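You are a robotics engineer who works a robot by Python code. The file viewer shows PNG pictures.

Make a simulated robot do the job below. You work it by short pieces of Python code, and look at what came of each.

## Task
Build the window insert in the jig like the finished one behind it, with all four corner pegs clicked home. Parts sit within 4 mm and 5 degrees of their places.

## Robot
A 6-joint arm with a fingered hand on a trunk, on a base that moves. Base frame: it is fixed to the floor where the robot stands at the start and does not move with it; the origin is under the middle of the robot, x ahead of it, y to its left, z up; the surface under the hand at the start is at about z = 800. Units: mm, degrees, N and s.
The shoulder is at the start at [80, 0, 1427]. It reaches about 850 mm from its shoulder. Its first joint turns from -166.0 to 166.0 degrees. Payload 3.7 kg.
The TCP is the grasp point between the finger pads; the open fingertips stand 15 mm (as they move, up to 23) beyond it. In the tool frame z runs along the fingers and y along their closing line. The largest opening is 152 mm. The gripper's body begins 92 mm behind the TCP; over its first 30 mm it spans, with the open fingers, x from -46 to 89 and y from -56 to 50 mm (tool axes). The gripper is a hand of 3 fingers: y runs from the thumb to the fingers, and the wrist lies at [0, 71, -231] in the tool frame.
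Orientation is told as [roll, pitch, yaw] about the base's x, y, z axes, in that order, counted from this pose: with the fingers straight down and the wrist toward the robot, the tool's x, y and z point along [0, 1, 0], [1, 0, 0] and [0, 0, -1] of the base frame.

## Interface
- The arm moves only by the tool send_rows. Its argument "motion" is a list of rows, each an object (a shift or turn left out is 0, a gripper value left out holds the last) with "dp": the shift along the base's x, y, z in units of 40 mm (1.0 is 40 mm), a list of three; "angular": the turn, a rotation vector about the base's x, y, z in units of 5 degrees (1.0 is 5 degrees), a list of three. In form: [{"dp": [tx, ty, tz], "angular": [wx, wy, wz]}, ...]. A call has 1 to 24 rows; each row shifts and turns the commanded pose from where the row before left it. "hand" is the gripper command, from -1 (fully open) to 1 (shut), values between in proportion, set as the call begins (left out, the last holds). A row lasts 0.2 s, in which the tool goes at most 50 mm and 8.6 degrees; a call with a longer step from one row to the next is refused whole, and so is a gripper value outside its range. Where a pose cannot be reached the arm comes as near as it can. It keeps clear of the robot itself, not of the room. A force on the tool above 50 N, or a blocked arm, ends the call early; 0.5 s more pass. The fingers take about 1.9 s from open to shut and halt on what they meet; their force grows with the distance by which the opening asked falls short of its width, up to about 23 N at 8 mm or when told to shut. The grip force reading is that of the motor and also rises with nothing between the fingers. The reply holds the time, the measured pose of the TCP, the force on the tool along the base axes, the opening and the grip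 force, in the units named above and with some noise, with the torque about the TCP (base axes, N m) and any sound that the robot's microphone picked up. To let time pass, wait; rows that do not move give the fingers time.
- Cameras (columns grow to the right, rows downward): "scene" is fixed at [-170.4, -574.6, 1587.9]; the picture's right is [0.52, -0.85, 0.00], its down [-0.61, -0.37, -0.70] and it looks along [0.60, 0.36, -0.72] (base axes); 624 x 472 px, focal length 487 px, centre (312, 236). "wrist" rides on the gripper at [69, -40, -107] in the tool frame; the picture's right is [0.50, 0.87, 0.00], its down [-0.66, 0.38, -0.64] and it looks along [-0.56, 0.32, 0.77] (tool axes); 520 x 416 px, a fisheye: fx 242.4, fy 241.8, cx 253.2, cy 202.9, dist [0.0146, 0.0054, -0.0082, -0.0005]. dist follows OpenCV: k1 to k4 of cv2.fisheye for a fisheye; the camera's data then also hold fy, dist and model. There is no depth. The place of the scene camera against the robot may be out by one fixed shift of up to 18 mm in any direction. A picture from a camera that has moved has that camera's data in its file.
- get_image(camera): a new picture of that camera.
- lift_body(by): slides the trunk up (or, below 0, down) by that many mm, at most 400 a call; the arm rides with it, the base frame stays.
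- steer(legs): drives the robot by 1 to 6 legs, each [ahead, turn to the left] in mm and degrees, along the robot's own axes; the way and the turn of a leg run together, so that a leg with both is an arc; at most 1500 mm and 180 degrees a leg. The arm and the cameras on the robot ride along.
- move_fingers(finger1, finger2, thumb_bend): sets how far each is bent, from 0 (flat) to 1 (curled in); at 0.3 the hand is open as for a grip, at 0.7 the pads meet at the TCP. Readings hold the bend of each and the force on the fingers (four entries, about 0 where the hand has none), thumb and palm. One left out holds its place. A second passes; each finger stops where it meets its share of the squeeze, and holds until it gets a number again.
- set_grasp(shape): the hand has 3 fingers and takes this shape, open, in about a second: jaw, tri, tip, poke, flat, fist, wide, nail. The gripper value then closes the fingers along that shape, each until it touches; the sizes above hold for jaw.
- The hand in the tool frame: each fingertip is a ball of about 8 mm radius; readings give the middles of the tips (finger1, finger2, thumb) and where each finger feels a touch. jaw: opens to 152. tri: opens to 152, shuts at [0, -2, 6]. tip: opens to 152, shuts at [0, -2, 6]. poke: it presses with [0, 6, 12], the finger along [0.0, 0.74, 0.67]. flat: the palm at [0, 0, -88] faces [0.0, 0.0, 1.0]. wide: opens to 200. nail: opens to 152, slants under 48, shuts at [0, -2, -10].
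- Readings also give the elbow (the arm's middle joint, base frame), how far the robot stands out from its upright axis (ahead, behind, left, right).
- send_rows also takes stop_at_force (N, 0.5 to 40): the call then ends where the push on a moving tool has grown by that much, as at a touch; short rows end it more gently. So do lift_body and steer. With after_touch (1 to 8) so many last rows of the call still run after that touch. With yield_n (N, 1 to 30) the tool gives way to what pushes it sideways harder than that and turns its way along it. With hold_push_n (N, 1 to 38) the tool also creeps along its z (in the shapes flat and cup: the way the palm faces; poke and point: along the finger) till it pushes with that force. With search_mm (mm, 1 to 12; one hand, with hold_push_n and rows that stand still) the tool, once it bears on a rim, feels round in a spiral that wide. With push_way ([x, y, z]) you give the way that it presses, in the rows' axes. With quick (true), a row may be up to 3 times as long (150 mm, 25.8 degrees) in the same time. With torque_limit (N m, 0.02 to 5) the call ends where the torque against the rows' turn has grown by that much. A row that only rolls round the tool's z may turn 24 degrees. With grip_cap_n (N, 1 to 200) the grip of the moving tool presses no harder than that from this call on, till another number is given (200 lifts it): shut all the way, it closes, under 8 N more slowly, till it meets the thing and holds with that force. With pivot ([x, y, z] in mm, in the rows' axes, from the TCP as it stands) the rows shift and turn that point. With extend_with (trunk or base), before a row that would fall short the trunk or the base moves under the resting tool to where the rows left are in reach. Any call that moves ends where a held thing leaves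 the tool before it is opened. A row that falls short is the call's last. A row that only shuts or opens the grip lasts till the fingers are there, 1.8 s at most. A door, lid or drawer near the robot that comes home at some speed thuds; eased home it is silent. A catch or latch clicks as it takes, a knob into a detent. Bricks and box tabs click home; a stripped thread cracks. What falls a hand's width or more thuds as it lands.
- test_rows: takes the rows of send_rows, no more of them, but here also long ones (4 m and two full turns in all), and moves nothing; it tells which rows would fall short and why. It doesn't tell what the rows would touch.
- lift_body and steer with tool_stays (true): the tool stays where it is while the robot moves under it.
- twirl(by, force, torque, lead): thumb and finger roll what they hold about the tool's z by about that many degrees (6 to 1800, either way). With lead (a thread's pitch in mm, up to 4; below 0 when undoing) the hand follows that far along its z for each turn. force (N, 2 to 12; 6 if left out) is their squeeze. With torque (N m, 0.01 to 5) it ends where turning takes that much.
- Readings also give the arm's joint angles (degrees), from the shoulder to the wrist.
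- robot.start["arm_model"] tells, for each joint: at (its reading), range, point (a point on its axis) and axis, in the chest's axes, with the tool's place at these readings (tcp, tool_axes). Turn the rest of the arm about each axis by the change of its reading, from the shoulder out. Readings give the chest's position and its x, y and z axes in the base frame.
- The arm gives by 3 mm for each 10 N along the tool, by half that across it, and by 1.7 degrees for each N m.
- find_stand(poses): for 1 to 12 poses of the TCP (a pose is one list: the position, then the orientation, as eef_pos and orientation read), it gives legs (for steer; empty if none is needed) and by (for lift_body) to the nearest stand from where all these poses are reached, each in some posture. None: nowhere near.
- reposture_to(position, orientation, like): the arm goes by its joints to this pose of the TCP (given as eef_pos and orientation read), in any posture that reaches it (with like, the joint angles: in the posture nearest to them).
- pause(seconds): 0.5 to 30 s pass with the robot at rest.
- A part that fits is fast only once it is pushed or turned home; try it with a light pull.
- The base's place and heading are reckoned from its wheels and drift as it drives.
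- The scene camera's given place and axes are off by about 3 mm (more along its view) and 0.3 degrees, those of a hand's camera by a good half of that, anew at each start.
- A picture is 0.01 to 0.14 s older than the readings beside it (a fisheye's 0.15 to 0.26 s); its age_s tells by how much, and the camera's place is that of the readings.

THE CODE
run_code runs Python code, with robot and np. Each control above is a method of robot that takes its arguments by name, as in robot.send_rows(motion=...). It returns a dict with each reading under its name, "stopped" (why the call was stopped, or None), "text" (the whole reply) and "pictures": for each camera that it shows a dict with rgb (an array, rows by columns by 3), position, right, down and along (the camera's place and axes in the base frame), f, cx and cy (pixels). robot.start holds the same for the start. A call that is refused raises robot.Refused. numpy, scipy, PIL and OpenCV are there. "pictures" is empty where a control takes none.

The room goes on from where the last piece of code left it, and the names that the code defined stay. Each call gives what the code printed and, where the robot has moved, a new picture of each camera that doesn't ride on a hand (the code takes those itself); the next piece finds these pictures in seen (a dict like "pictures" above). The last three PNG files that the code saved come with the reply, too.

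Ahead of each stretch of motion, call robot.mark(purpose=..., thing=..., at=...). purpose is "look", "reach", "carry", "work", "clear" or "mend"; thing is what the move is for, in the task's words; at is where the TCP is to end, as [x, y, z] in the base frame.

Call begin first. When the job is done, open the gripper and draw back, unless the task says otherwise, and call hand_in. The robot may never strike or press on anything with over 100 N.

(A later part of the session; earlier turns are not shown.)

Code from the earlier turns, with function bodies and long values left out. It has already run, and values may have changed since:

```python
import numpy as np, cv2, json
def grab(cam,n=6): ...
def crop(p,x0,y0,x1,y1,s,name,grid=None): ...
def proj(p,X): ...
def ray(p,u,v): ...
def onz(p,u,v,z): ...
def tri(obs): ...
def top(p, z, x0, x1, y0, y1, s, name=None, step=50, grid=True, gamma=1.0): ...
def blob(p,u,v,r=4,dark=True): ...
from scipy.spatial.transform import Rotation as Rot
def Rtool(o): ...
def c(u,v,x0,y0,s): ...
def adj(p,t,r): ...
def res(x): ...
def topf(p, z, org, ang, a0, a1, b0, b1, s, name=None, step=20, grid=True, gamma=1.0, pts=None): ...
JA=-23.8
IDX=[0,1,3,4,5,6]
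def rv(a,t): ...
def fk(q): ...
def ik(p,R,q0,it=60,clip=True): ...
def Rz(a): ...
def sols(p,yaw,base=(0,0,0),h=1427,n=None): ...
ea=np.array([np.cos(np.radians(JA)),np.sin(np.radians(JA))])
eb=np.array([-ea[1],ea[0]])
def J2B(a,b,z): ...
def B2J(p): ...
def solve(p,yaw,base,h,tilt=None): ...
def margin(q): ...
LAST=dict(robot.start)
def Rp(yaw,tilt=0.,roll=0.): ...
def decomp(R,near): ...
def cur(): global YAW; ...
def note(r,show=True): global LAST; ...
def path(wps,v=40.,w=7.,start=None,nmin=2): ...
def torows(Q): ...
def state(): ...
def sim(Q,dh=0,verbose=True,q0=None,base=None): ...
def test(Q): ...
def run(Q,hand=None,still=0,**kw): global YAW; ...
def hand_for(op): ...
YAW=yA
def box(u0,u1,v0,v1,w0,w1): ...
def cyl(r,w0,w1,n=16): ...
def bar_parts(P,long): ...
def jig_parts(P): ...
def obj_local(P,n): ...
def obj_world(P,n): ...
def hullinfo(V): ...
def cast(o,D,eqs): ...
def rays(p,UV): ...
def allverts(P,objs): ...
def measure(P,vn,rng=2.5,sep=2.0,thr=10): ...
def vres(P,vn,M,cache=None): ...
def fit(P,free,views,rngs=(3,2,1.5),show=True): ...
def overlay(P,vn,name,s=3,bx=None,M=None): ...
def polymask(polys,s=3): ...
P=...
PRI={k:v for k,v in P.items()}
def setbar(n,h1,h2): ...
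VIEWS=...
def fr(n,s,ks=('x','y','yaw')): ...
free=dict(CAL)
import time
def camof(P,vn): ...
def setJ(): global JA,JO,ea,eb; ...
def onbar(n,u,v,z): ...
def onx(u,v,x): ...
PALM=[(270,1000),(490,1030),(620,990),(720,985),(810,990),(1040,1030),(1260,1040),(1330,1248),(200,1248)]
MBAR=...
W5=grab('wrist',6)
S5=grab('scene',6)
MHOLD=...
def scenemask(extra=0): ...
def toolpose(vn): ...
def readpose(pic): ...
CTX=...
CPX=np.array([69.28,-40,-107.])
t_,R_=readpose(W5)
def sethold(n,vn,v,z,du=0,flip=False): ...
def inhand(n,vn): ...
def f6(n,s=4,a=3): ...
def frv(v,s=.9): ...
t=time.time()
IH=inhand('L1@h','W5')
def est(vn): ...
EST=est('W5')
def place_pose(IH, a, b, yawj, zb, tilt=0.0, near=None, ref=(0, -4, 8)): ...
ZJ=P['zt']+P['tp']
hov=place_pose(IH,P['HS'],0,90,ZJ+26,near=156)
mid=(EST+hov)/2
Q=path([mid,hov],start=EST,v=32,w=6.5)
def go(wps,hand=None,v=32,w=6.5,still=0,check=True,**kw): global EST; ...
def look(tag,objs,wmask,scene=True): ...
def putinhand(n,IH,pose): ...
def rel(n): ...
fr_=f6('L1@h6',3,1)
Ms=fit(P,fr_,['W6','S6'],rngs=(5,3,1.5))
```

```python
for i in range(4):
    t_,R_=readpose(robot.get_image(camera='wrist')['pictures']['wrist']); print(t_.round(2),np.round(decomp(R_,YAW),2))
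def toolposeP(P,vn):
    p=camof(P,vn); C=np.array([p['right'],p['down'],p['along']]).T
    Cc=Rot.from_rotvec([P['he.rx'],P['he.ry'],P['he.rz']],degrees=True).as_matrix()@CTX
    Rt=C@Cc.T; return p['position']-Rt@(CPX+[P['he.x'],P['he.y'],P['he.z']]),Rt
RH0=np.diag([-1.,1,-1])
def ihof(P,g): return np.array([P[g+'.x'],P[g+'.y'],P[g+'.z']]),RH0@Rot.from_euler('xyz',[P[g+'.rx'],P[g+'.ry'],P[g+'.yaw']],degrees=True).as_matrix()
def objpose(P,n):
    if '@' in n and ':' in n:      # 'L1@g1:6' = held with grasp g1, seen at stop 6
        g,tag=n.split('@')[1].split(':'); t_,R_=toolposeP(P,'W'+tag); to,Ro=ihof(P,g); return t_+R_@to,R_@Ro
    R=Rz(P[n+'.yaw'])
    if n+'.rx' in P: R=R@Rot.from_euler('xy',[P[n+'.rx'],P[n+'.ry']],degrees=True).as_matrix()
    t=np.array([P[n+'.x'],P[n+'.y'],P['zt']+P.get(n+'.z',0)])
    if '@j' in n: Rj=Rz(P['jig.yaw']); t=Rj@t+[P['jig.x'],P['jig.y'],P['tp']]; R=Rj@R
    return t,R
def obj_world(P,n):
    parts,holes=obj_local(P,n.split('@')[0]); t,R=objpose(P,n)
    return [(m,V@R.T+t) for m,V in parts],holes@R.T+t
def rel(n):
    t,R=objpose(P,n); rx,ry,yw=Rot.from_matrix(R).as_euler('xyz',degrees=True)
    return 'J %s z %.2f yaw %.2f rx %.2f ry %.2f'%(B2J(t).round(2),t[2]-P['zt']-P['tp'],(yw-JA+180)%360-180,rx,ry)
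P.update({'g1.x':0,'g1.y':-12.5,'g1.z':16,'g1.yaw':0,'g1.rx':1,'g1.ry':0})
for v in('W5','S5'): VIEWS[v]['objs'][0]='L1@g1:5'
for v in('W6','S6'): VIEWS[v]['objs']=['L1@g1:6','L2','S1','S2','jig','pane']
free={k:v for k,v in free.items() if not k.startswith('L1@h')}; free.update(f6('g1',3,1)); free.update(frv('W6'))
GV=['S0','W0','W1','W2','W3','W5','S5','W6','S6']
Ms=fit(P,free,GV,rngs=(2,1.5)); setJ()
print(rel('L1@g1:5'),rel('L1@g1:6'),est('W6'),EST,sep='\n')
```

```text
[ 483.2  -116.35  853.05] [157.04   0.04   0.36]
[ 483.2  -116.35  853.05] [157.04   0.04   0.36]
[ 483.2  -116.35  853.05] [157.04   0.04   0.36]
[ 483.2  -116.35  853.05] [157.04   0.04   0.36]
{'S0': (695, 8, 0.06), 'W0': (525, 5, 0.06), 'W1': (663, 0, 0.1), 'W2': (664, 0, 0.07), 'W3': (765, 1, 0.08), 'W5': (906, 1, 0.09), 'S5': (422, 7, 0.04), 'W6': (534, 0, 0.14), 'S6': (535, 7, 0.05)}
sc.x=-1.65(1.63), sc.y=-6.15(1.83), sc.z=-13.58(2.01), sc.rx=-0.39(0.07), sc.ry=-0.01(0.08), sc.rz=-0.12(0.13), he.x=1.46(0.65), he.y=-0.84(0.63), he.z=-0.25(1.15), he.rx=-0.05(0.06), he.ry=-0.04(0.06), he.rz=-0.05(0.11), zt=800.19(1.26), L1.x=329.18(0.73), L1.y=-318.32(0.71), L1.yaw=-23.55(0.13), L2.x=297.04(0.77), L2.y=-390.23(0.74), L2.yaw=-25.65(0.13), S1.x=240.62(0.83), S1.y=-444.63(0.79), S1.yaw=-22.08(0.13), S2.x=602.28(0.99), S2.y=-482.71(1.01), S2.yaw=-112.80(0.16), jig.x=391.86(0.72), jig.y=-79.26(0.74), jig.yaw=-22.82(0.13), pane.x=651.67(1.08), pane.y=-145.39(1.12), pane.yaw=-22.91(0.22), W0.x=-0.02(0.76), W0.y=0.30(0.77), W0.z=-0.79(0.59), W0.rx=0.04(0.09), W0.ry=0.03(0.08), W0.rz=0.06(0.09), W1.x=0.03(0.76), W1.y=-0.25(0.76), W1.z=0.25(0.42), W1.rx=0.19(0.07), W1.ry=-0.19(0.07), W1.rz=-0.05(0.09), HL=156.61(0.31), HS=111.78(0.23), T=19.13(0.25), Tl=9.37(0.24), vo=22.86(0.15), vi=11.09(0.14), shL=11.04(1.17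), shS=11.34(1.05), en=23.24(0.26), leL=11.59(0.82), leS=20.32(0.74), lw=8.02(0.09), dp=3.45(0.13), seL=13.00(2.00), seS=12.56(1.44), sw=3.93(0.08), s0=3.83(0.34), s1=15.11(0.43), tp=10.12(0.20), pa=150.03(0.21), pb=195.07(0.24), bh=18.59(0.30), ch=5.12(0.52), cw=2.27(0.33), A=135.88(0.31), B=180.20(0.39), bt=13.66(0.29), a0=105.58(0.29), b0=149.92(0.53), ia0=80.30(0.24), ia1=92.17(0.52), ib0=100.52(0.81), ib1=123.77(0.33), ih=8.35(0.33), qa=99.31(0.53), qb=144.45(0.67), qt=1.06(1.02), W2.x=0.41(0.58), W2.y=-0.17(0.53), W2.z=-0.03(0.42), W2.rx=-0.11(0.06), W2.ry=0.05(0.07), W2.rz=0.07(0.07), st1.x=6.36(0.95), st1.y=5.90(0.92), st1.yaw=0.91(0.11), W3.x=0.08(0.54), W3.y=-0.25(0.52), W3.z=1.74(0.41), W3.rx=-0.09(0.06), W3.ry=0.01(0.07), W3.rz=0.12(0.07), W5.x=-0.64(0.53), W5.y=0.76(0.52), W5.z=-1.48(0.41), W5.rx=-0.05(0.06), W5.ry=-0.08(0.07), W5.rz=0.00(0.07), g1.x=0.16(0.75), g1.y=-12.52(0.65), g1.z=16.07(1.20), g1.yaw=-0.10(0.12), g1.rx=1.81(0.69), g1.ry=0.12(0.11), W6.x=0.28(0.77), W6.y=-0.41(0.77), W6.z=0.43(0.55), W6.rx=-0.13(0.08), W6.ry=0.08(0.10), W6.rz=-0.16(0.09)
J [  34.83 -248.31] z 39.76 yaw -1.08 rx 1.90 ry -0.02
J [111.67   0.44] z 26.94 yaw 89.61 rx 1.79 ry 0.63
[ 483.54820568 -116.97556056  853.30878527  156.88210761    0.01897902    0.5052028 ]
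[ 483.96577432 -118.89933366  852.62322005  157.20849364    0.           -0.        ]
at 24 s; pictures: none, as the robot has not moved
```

```python
EST=est('W6'); ZJ=P['zt']+P['tp']; IH=ihof(P,'g1')
w1=place_pose(IH,112.0,0,90,ZJ+21); w2=place_pose(IH,112.0,0,90,ZJ-2)
print(EST,w1,w2)
r=go([w1,w2],v=3.5,stop_at_force=5)
look('7',['L1@g1:7','L2','S1','S2','jig','pane'],MHOLD)
Ms=fit(P,frv('W7',1.5),['W7','S7'],rngs=(4,2,1.5)); print(rel('L1@g1:7'),est('W7'))
overlay(P,'W7','a.png',3); overlay(P,'S7','b.png',6,(200,130,400,300))
```

```text
[ 483.54820568 -116.97556056  853.30878527  156.88210761    0.01897902    0.5052028 ] [ 483.36457271 -117.63622866  847.50569349  157.27467868    0.            0.        ] [ 483.36457271 -117.63622866  824.50569349  157.27467868    0.            0.        ]
t 25.9 pose [ 481.9 -118.7  835.6  157.2    0.    -0.5] J [98.3 -1.4] F [-0.9, 2.0, -0.9] T [0.06, 0.06, -0.07] open 58.0 gf 17.2 ff [13.3, 11.0, 0.0, 0.0, 22.5, 0.1] q [-62.9, 6.7, 0.0, 74.1, -25.2, -47.6, -138.2] h 1476.5 | stop stopped in row 9: the force on the tool changed by as much as was asked; the commanded pose now lies on the row's line, as far along as the tool got ['touch: [[20.3, 5.8, 6.6], [-20.3, 6.6, 4.8], [-0.1, -40.2, 7.4]]', "joints allow a turn about the tool's z of: [110.0, -20.0]", "stopped in row 9: the force on the tool changed by as much as was asked; the commanded pose now lies on the row's line, as far along as the tool got"]
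{'W7': (354, 0, 0.24), 'S7': (537, 7, 0.05)}
W7.x=0.50(0.33), W7.y=-1.42(0.44), W7.z=-0.96(0.35), W7.rx=-0.02(0.08), W7.ry=0.10(0.07), W7.rz=0.04(0.08)
J [112.62  -0.89] z 6.89 yaw 90.09 rx 1.95 ry -0.42 [ 483.79891183 -118.95497283  833.29902733  157.36341871   -0.13664322   -0.54416882]
at 26 s; pictures: scene, a.png, b.png
```

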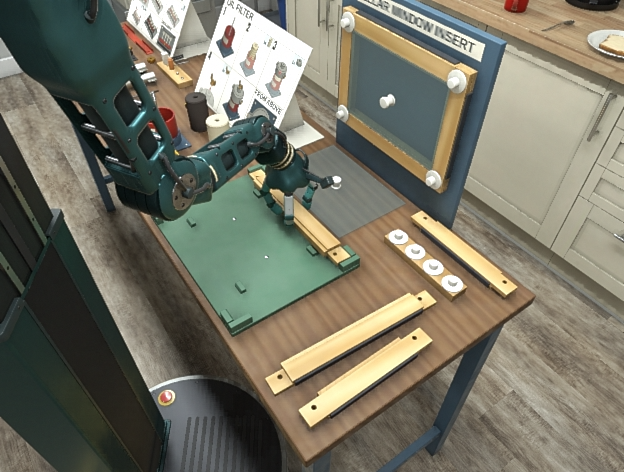

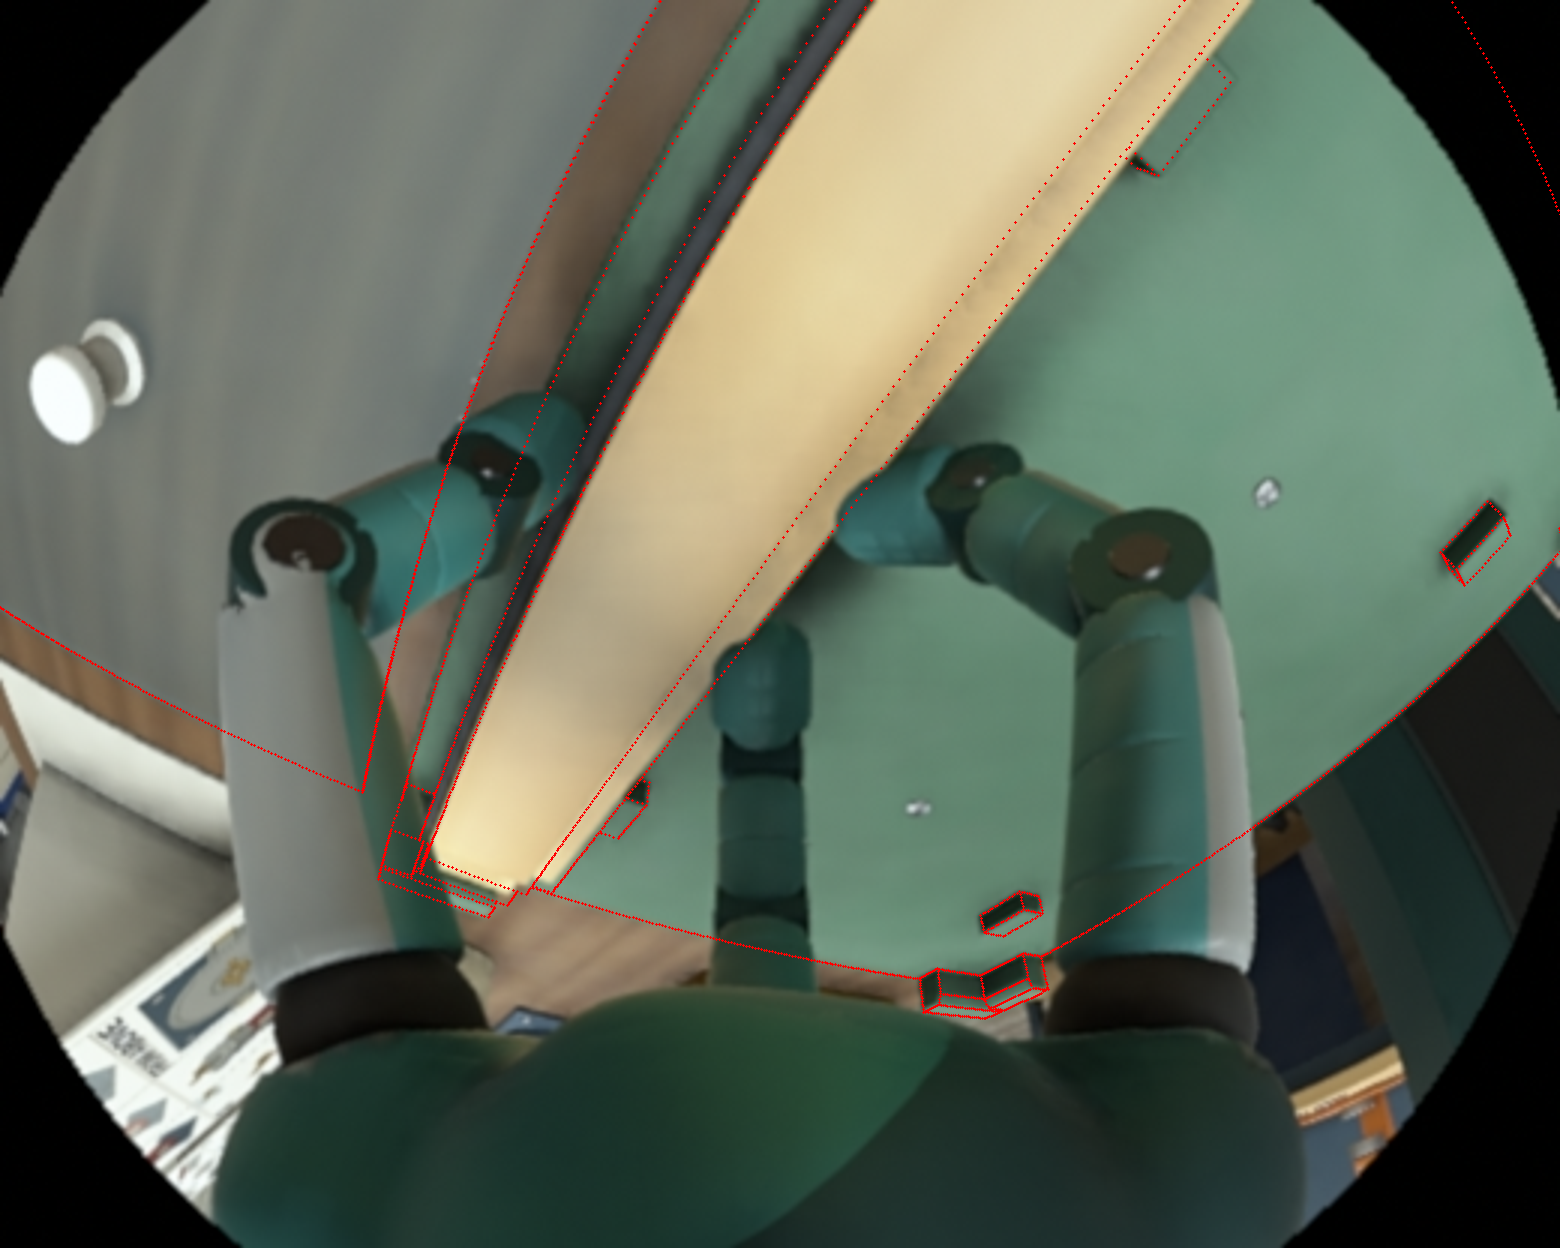

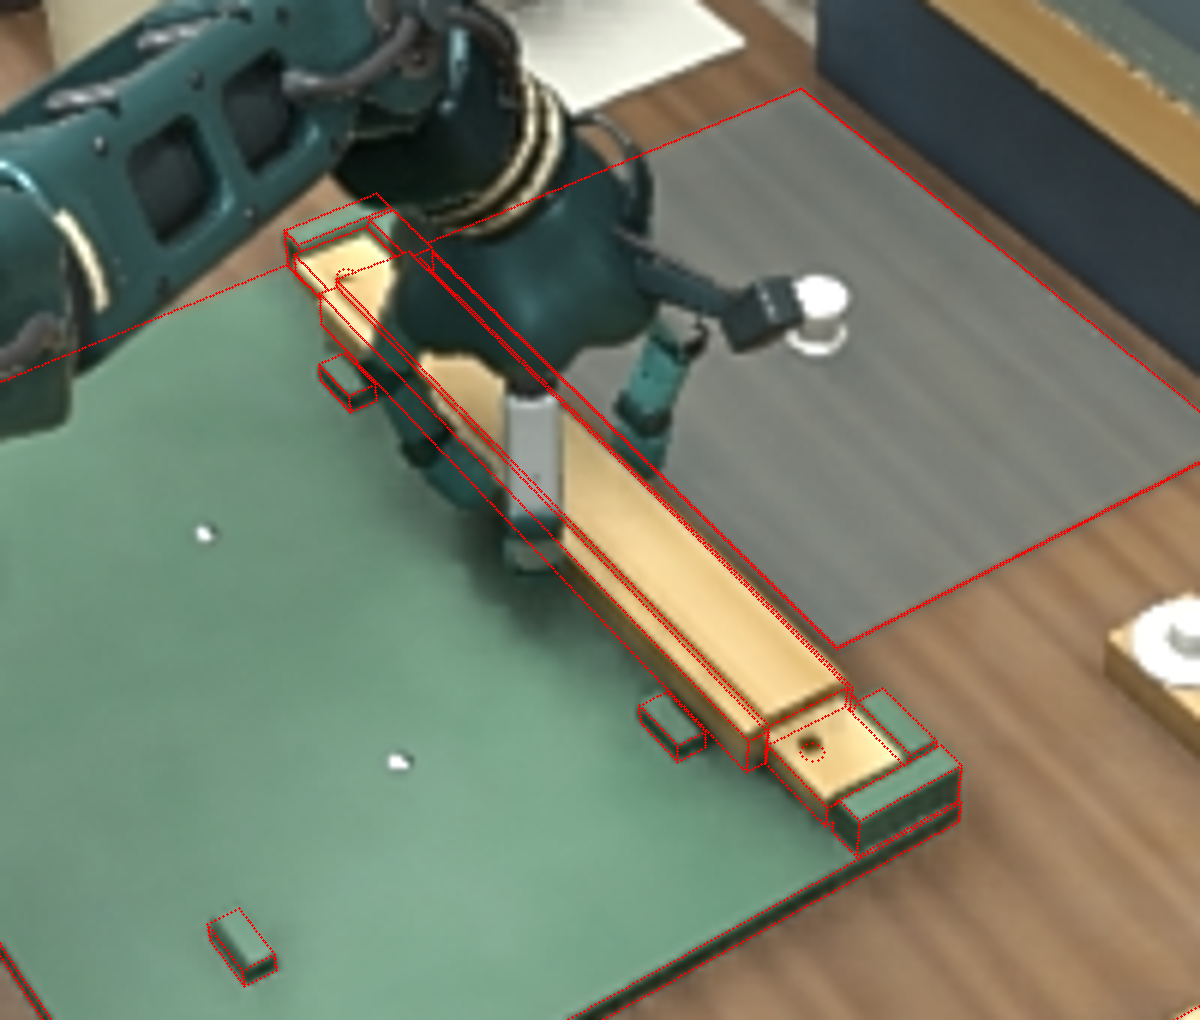

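```python
def newgrasp(g,src):
    for k in ('x','y','z','yaw','rx','ry'): P[g+'.'+k]=P[src+'.'+k]
newgrasp('g1b','g1')
for v in('W7','S7'): VIEWS[v]['objs'][0]='L1@g1b:7'
fr_=f6('g1b',1,1); fr_.update(frv('W7',1.5))
Ms=fit(P,fr_,['W7','S7'],rngs=(3,2,1.5)); print(rel('L1@g1b:7'),est('W7'))
overlay(P,'S7','b.png',9,(240,150,370,280))
```

```text
{'W7': (398, 0, 0.12), 'S7': (536, 7, 0.05)}
g1b.x=-0.60(0.62), g1b.y=-12.77(0.41), g1b.z=16.16(0.54), g1b.yaw=-0.33(0.08), g1b.rx=0.47(1.41), g1b.ry=1.34(0.19), W7.x=0.53(0.32), W7.y=-1.42(0.42), W7.z=-0.94(0.35), W7.rx=-0.03(0.07), W7.ry=0.10(0.07), W7.rz=0.06(0.08)
J [112.89  -0.14] z 6.83 yaw 89.87 rx 0.60 ry 0.80 [ 483.81283821 -118.9661499   833.31811035  157.3791621    -0.13485282   -0.5396203 ]
at 26 s; pictures: b.png
```

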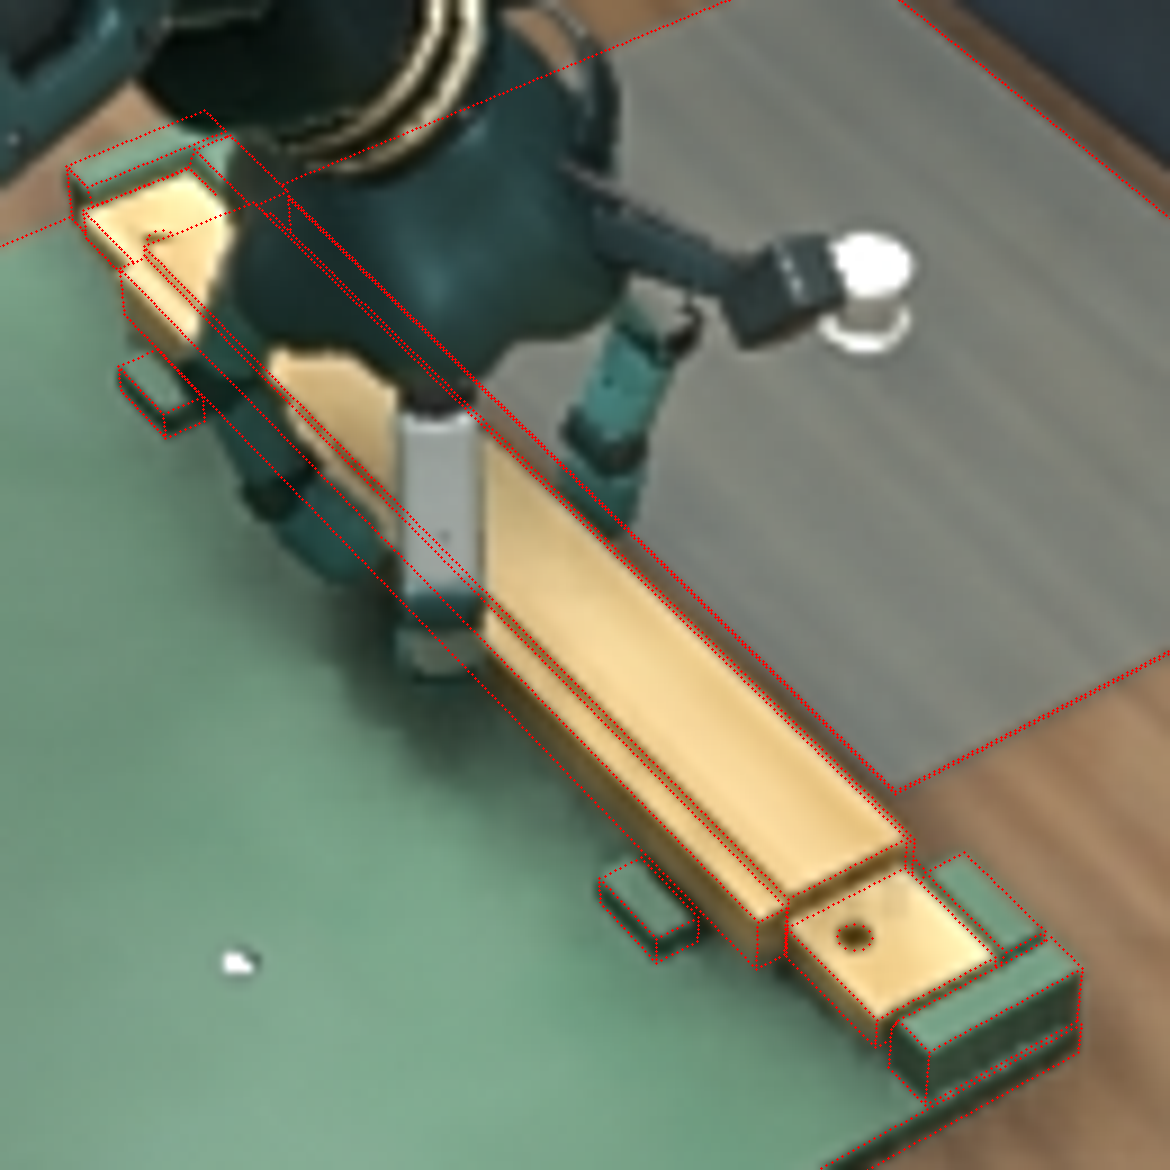

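```python
EST=est('W7')
def dJ(a,b,z=0,yaw=0,tilt=0,roll=0): return np.r_[a*ea+b*eb,z,yaw,tilt,roll]
r=go([EST+dJ(-.6,.7,-2),EST+dJ(-.6,.7,-9)],v=2.5,stop_at_force=9,still=2)
newgrasp('g1c','g1b')
look('8',['L1@g1c:8','L2','S1','S2','jig','pane'],MHOLD)
fr_=f6('g1c',1,1); fr_.update(frv('W8',1.5))
Ms=fit(P,fr_,['W8','S8'],rngs=(4,2,1.5)); print(rel('L1@g1c:8'),est('W8'))
overlay(P,'S8','b.png',9,(240,150,370,280))
```

```text
t 27.9 pose [ 482.8 -119.2  828.2  157.4    0.2   -0.6] J [99.3 -1.5] F [-5.1, 1.7, 4.9] T [0.0, -0.19, 0.0] open 57.8 gf 16.7 ff [13.9, 14.5, 0.0, 0.0, 23.3, 0.0] q [-63.0, 7.0, 0.0, 72.1, -26.1, -45.8, -137.0] h 1476.6 | stop None ['mean force: [-4.86, 1.13, 4.56]', 'touch: [[19.9, 6.1, 5.0], [-19.9, 5.8, 5.7], [-0.2, -39.6, 7.3]]', "joints allow a turn about the tool's z of: [100.0, -20.0]"]
{'W8': (319, 0, 0.11), 'S8': (537, 7, 0.03)}
g1c.x=-0.82(0.56), g1c.y=-12.86(0.32), g1c.z=15.87(0.39), g1c.yaw=-0.32(0.08), g1c.rx=0.11(1.58), g1c.ry=0.77(0.14), W8.x=1.83(0.28), W8.y=-0.74(0.32), W8.z=-1.25(0.33), W8.rx=0.05(0.08), W8.ry=-0.05(0.06), W8.rz=-0.00(0.08)
J [112.83  -0.09] z 1.30 yaw 89.91 rx -0.10 ry 0.03 [ 483.50036527 -119.09137538  827.40702498  157.41076587    0.21481511   -0.74112407]
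at 28 s; pictures: scene, b.png
```

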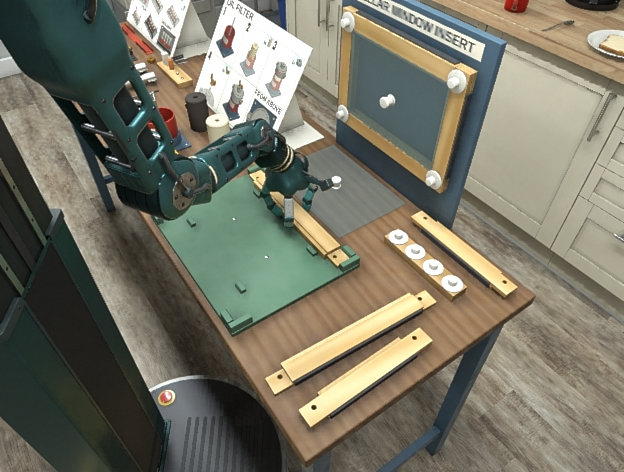

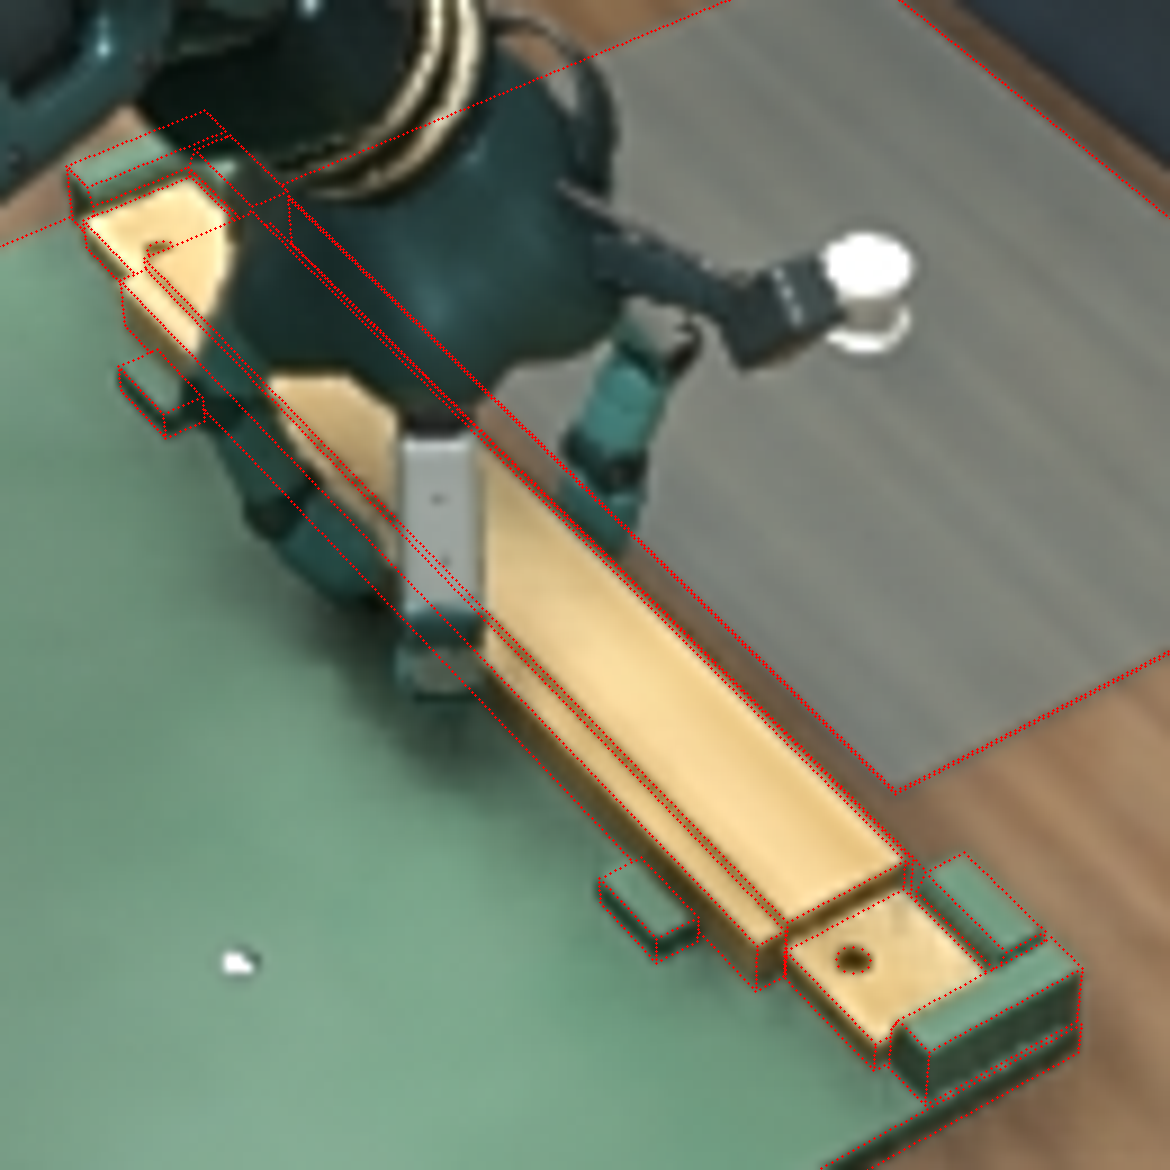

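```python
def go(wps,hand=None,v=32,w=6.5,still=0,pre=0,check=True,**kw):
    global EST
    Q=path(wps,start=EST,v=v,w=w)
    Q=np.r_[np.repeat(Q[:1],pre,0),Q]
    if check:
        tx=robot.test_rows(motion=torows(Q))['text']
        assert tx.startswith('every row'),tx
    r=run(Q,hand=hand,still=still,**kw)
    EST=Q[-1].copy() if r['stopped'] is None else cur()
    return r
EST=est('W8'); EST[2]-=1.5
robot.mark(purpose="clear",thing="first long bar of the window insert",at=(EST[:3]+[0,0,35]).round().tolist())
note(robot.send_rows(motion=[{'dp':[0,0,0]}],hand=hand_for(80)))
g=onbar('L2',0,13.3,816.5); gy=P['L2.yaw']+90
robot.mark(purpose="reach",thing="second long bar of the window insert",at=g.round().tolist())
up=EST+[0,0,28,0,0,0]; up[4:]=0; pre=np.r_[g[:2],850,gy,0,0]; mid=(up+pre)/2; mid[2]=880
r=go([up,mid,pre],v=38,w=7.5); print(r['fingertips'])
P.update({'L1@j.x':112.5,'L1@j.y':0,'L1@j.z':0,'L1@j.yaw':90})
look('9',['L1@j','L2','S1','S2','jig','pane'],MBAR)
fr_=frv('W9',1.5); fr_.update(fr('L1@j',1)); 
Ms=fit(P,fr_,['W9','S9'],rngs=(4,2,1.5)); print(rel('L1@j'),est('W9'),EST)
overlay(P,'W9','a.png',3); overlay(P,'S9','b.png',9,(240,150,370,280))
```

```text
t 30.7 pose [ 482.9 -119.1  828.5  157.3    0.4   -0.8] J [99.4 -1.4] F [1.0, -0.3, 0.7] T [-0.01, 0.0, 0.01] open 81.5 gf 0.1 ff [0.1, 0.0, 0.0, 0.1, 0.1, 0.0] q [-63.0, 6.5, 0.0, 72.8, -26.1, -45.8, -136.9] h 1476.7 | stop None ['mean force: [-0.58, 0.38, 0.18]', "joints allow a turn about the tool's z of: [110.0, -20.0]"]
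t 34.4 pose [ 303.4 -376.8  849.7   64.7   -0.7    0.3] J [  33.9 -308.6] F [-0.4, -0.1, 0.7] T [0.04, 0.03, -0.01] open 80.8 gf 0.2 ff [0.0, 0.2, 0.0, 0.0, 0.0, 0.0] q [-18.8, 1.1, 0.0, 84.6, -39.3, -79.7, -96.4] h 1476.7 | stop None ["joints allow a turn about the tool's z of: [70.0, -60.0]"]
[[40.8, 24.0, 5.5], [-42.1, 23.6, 5.6], [-0.1, -48.7, 6.6]]
{'W9': (594, 1, 0.11), 'S9': (440, 6, 0.02)}
W9.x=0.41(0.39), W9.y=0.53(0.24), W9.z=-1.60(0.12), W9.rx=-0.19(0.05), W9.ry=-0.05(0.05), W9.rz=0.21(0.05), L1@j.x=112.95(0.47), L1@j.y=1.57(0.43), L1@j.yaw=90.22(0.16)
J [112.95   1.57] z -0.00 yaw 90.22 rx 0.00 ry 0.00 [ 303.92494698 -375.82003129  850.04699169   64.85548939   -0.49591388    0.16609523] [ 302.79766407 -378.23594186  850.           64.35363348    0.            0.        ]
at 34 s; pictures: scene, a.png, b.png
```

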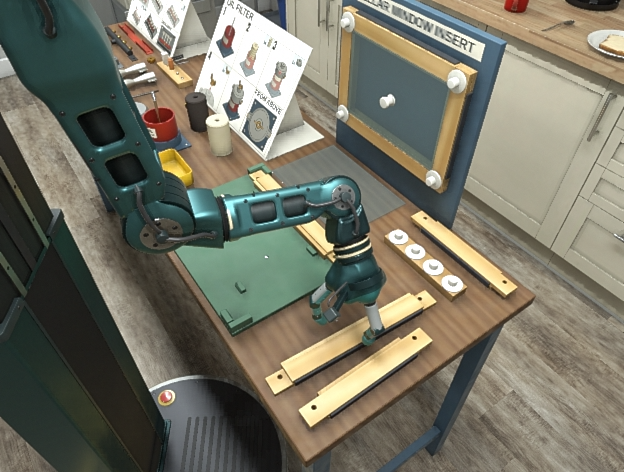

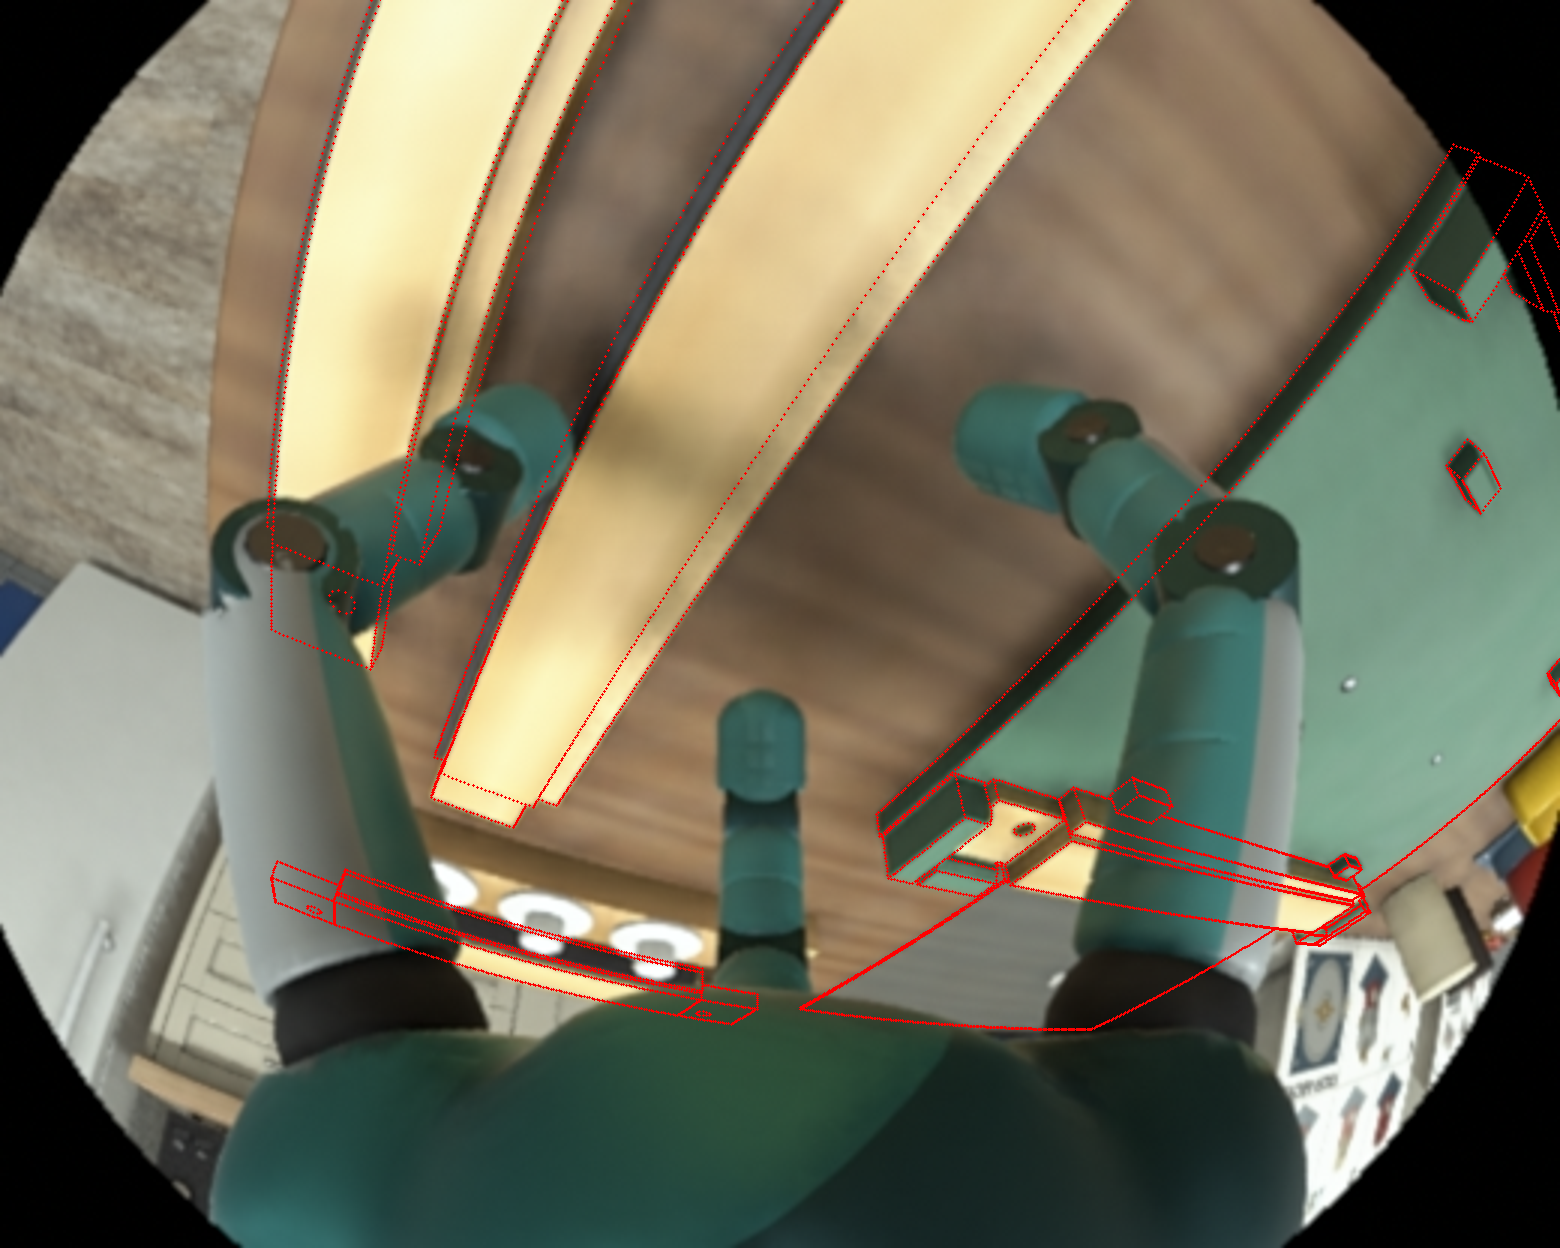

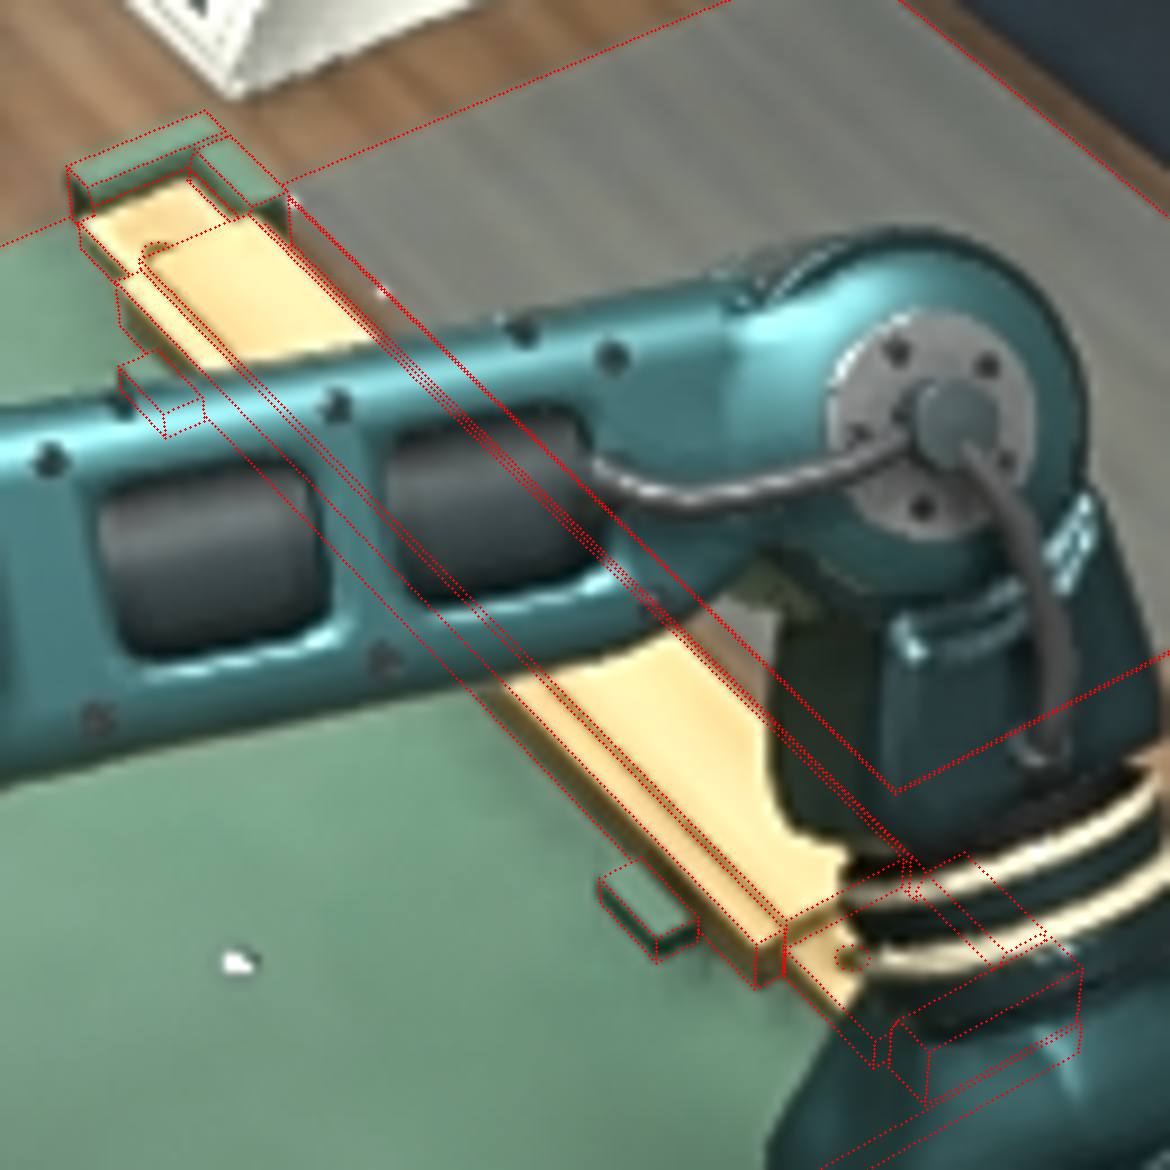

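```python
EST=est('W9'); g=onbar('L2',0,10.0,816.0)
r=go([np.r_[g[:2],838,gy],np.r_[g,gy]],v=7,stop_at_force=4)
if r['stopped'] is None:
    r=note(robot.send_rows(motion=[{'dp':[0,0,0]}],hand=hand_for(53))); print(r['fingertips'],r['bend'])
# plan the carry
IH=ihof(P,'g1'); TS=-1
for tl in (-8,8):
    q=sim([place_pose(IH,-112,0,-90,ZJ+26,tilt=tl,near=-23)],q0=np.array([-65,-4,85,25,-113,40.]))
sim([place_pose(IH,-112,0,-90,ZJ,tilt=0,near=-23)],q0=np.array([-65,-4,85,25,-113,40.]))
```

```text
t 36.7 pose [ 300.9 -384.2  815.6   64.2    0.2    0.2] J [  34.4 -316.3] F [0.4, 0.1, 1.9] T [0.06, 0.03, -0.03] open 80.8 gf 0.1 ff [0.9, 0.0, 0.0, 0.0, 0.0, 0.1] q [-18.0, 3.1, 0.0, 74.3, -41.4, -72.9, -90.8] h 1476.7 | stop None ['touch: [[42.6, 26.7, 15.7], -, -]', "joints allow a turn about the tool's z of: [290.0, -60.0]"]
t 38.0 pose [ 300.9 -384.   815.8   64.2    0.1    0.2] J [  34.4 -316.2] F [-0.1, -0.6, -0.1] T [0.02, -0.02, 0.0] open 59.9 gf 20.0 ff [11.9, 11.8, 0.0, 0.0, 23.7, 0.1] q [-18.0, 3.0, 0.0, 74.5, -41.3, -73.0, -90.8] h 1476.6 | stop None ['mean force: [0.1, -0.15, 0.4]', 'touch: [[21.8, 6.9, 6.4], [-22.4, 7.6, 6.2], [-0.5, -38.8, 6.0]]', "joints allow a turn about the tool's z of: [290.0, -60.0]"]
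[[23.0, 13.2, 2.2], [-22.2, 12.3, 1.6], [0.7, -43.8, 5.7]] [0.62, 0.63, 0.51]
[299 -40 855 -23  -8   0] [ -74   -7   96   22 -112   46] e0.0 m2.7 [  87 -139 1134]
[301 -41 850 -23   8   0] [ -66    3   80   29 -122   40] e0.0 m-6.9 [ 145 -127 1138]
[300 -41 827 -23   0   0] [ -70   -1   82   25 -112   40] e0.0 m2.6 [ 121 -130 1135]
at 38 s; pictures: scene
```

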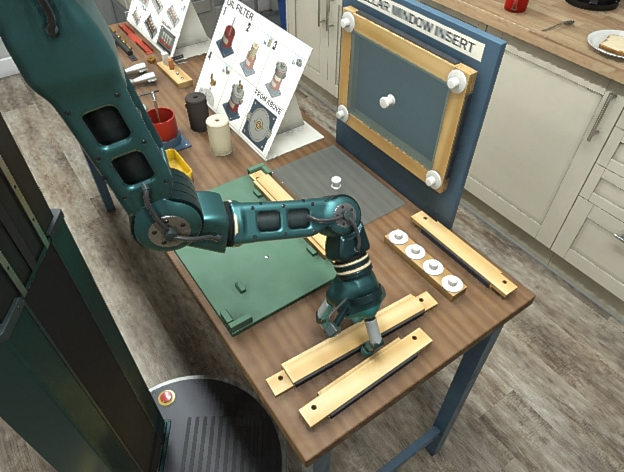

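```python
IH=(np.array([0,-11.7,16.]),ihof(P,'g1')[1])
up=EST+[0,0,38,0,0,0]
hov=place_pose(IH,-112,0,-90,ZJ+27,tilt=-7,near=-23)
m1=np.r_[J2B(10,-250,866),45,-4,0]; m2=np.r_[J2B(-45,-110,864),8,-12,0]
Q=path([up,m1,m2,hov],start=EST,v=32,w=6.5); sim(Q); test(Q)
```

```text
[ 301 -381  816   64    0    0] [-18   3  75 -41 -73 -91] e0.0 m41.9 [ 134 -168 1137]
[ 301 -381  827   64    0    0] [-18   2  78 -41 -75 -92] e0.0 m40.0 [ 131 -165 1137]
[ 301 -381  848   64    0    0] [-18   1  84 -40 -79 -96] e0.0 m36.2 [ 127 -162 1136]
[ 302 -364  862   59   -1    0] [-20   0  88 -39 -86 -93] e0.0 m29.0 [ 123 -157 1135]
[ 303 -343  865   53   -2    0] [-23  -1  90 -38 -92 -86] e0.0 m22.6 [ 119 -153 1135]
[ 304 -320  866   47   -4    0] [-26  -2  92 -36 -98 -79] e0.0 m16.9 [ 115 -149 1134]
[ 305 -296  866   40   -5    0] [ -29   -3   94  -33 -103  -72] e0.0 m11.8 [ 109 -145 1134]
[ 305 -272  866   34   -7    0] [ -31   -4   95  -29 -108  -63] e0.0 m7.4 [ 102 -140 1134]
[ 306 -246  866   28   -9    0] [ -35   -6   97  -25 -111  -54] e0.0 m3.8 [  92 -136 1134]
[ 307 -220  865   22  -10    0] [ -39   -8   99  -20 -114  -43] e0.0 m0.9 [  83 -133 1134]
[ 307 -194  865   15  -11    0] [ -43   -9  100  -14 -116  -31] e0.0 m-1.3 [  74 -133 1134]
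[ 308 -167  864    9  -12    0] [ -49  -10  101   -8 -118  -18] e0.0 m-3.0 [  68 -134 1134]
[ 307 -141  863    3  -12    0] [ -55  -10  101   -2 -119   -4] e0.0 m-4.0 [  67 -136 1135]
[ 306 -115  862   -4  -11    0] [ -60  -10  100    5 -119   10] e0.0 m-3.9 [  69 -139 1134]
[304 -90 860 -10 -10   0] [ -65   -9   99   11 -118   23] e0.0 m-2.8 [  74 -140 1134]
[301 -65 858 -17  -9   0] [ -70   -8   97   17 -116   35] e0.0 m-0.9 [  81 -140 1134]
[300 -48 856 -21  -8   0] [ -73   -7   96   21 -114   42] e0.0 m0.9 [  87 -139 1134]
[299 -40 855 -23  -7   0] [ -74   -6   95   23 -113   45] e0.0 m1.9 [  90 -138 1134]
would fall short: row 10, 11, 12, 13, 14, 15, 16 (row 10: joint 5 at its end (1 is at the shoulder); short by 10.0 mm and 2.0 degrees; another posture of the arm reaches the last pose; with extend_with the robot looks for a place from which the rows are in reach)
fingertips at the last pose, as now bent (base frame): [[319.0, -27.0, 855.0], [301.0, -68.0, 855.0], [258.0, -25.0, 844.0]]
at 38 s; pictures: scene
```

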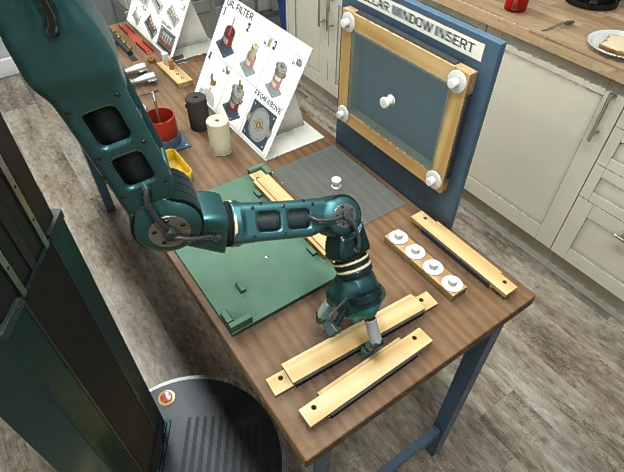

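```python
hov=place_pose(IH,-112,0,-90,ZJ+27,tilt=-8,near=-23)
m1=np.r_[J2B(15,-245,866),42,-9,0]; m2=np.r_[J2B(-35,-115,868),6,-23,0]; m3=np.r_[J2B(-78,-35,861),-15,-15,0]
Q=path([up,m1,m2,m3,hov],start=EST,v=32,w=6.5); sim(Q); test(Q)
def lowest(Q,n,IH):
    V=np.concatenate([v for m,v in obj_local(P,n)[0]])@IH[1].T+IH[0]; tp=np.array(LAST['fingertips'])
    return [(round((x[:3]+V@Rp(*x[3:]).T)[:,2].min()),round((x[:3]+tp@Rp(*x[3:]).T)[:,2].min()-10)) for x in Q]
print(lowest(Q,'L2',IH))
```

```text
[ 301 -381  816   64    0    0] [-18   3  75 -41 -73 -91] e0.0 m41.9 [ 134 -168 1137]
[ 301 -381  826   64    0    0] [-18   2  78 -41 -75 -92] e0.0 m40.1 [ 131 -166 1137]
[ 301 -381  846   64    0    0] [-18   1  83 -40 -79 -95] e0.0 m36.5 [ 127 -162 1136]
[ 303 -369  861   60   -2    0] [-19   1  88 -38 -85 -94] e0.0 m30.3 [ 125 -160 1136]
[ 306 -351  863   55   -4    0] [-21   0  89 -36 -90 -89] e0.0 m25.1 [ 123 -158 1135]
[ 308 -334  865   49   -6    0] [-22   0  91 -34 -94 -84] e0.0 m20.5 [ 120 -155 1135]
[ 310 -315  866   43   -9    0] [-23  -2  93 -31 -98 -78] e0.0 m16.6 [ 115 -150 1134]
[ 311 -296  866   38  -11    0] [ -25   -3   95  -28 -102  -72] e0.0 m13.3 [ 107 -145 1134]
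[ 312 -275  867   32  -14    0] [ -26   -5   97  -24 -104  -65] e0.0 m11.0 [  96 -138 1134]
[ 313 -255  867   27  -16    0] [ -28   -8  100  -20 -105  -58] e0.0 m9.5 [  83 -131 1134]
[ 314 -233  868   21  -19    0] [ -30  -11  103  -16 -106  -49] e0.0 m8.8 [  68 -125 1135]
[ 315 -210  868   15  -21    0] [ -35  -13  105  -11 -106  -38] e0.0 m8.6 [  52 -121 1136]
[ 315 -186  868   10  -23    0] [ -40  -15  106   -7 -107  -26] e0.0 m8.3 [  38 -122 1138]
[ 315 -161  868    3  -23    0] [ -48  -16  107   -3 -108  -11] e0.0 m7.4 [  31 -128 1139]
[ 313 -137  866   -2  -21    0] [ -56  -16  107    1 -109    3] e0.0 m5.6 [  33 -137 1139]
[ 311 -113  864   -8  -19    0] [ -62  -14  105    6 -111   16] e0.0 m3.9 [  43 -143 1137]
[307 -89 862 -13 -16   0] [ -68  -12  103   11 -112   28] e0.0 m2.9 [  56 -145 1136]
[303 -64 859 -18 -12   0] [ -72  -10  100   17 -112   38] e0.0 m2.6 [  71 -143 1134]
[300 -48 857 -21 -10   0] [ -74   -8   97   20 -112   43] e0.0 m2.5 [  81 -141 1134]
[298 -40 856 -23  -8   0] [ -74   -7   96   22 -112   46] e0.0 m2.6 [  87 -139 1134]
every row is in reach
fingertips at the last pose, as now bent (base frame): [[319.0, -27.0, 856.0], [301.0, -68.0, 856.0], [259.0, -25.0, 844.0]]
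[(799, 800), (809, 810), (829, 830), (843, 844), (844, 845), (844, 844), (844, 844), (843, 843), (842, 841), (841, 839), (840, 838), (839, 837), (839, 836), (839, 836), (838, 835), (837, 835), (836, 834), (835, 834), (834, 834), (834, 834)]
at 38 s; pictures: scene
```

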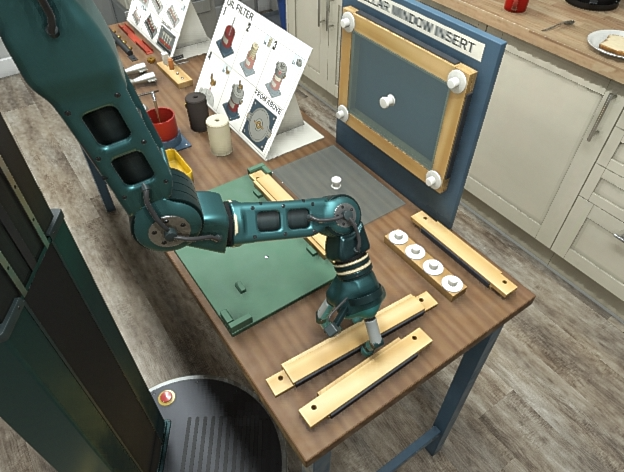

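```python
hov=place_pose(IH,-112,0,-90,ZJ+28,tilt=-8.5,near=-23); m3[2]=863; m3[4]=-16
robot.mark(purpose="carry",thing="second long bar of the window insert",at=place_pose(IH,-112,0,-90,ZJ,near=-23)[:3].round().tolist())
r=go([up,m1,m2,m3,hov])
newgrasp('g2','g1'); P['g2.y']=-11.7
look('10',['L2@g2:10','L1@j','S1','S2','jig','pane'],MHOLD)
fr_=f6('g2',1.5,1); fr_.update(frv('W10',1.5))
Ms=fit(P,fr_,['W10','S10'],rngs=(5,3,1.5)); print(rel('L2@g2:10'),est('W10'),EST)
overlay(P,'W10','a.png',3); overlay(P,'S10','b.png',6,(130,150,370,350))
```

```text
t 42.2 pose [298.3 -43.  856.9 -23.4  -8.4   0.4] J [-100.3   -2.9] F [0.4, -0.5, -1.1] T [-0.02, -0.03, 0.05] open 59.6 gf 19.2 ff [10.4, 10.4, 0.1, 0.1, 21.2, 0.0] q [-73.8, -7.7, 0.0, 97.1, 22.2, -112.3, 45.7] h 1476.7 | stop None ['touch: [[22.2, 6.6, 4.4], [-21.9, 7.2, 4.5], [0.5, -38.9, 5.8]]', "joints allow a turn about the tool's z of: [120.0, 0.0]"]
{'W10': (551, 0, 0.18), 'S10': (497, 5, 0.1)}
g2.x=-0.31(0.78), g2.y=-11.35(0.41), g2.z=15.37(0.42), g2.yaw=-0.20(0.07), g2.rx=2.04(1.51), g2.ry=0.32(0.15), W10.x=-0.84(0.58), W10.y=0.33(0.77), W10.z=2.11(0.56), W10.rx=-0.23(0.08), W10.ry=-0.13(0.08), W10.rz=0.05(0.10)
J [-110.13   -4.16] z 33.29 yaw -90.58 rx 10.79 ry 0.38 [297.01017409 -43.61724004 860.51182521 -23.25362196  -8.7446652    0.02530628] [298.38090776 -39.90027312 856.70263546 -22.74460394  -8.5          0.        ]
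at 42 s; pictures: scene, a.png, b.png
```

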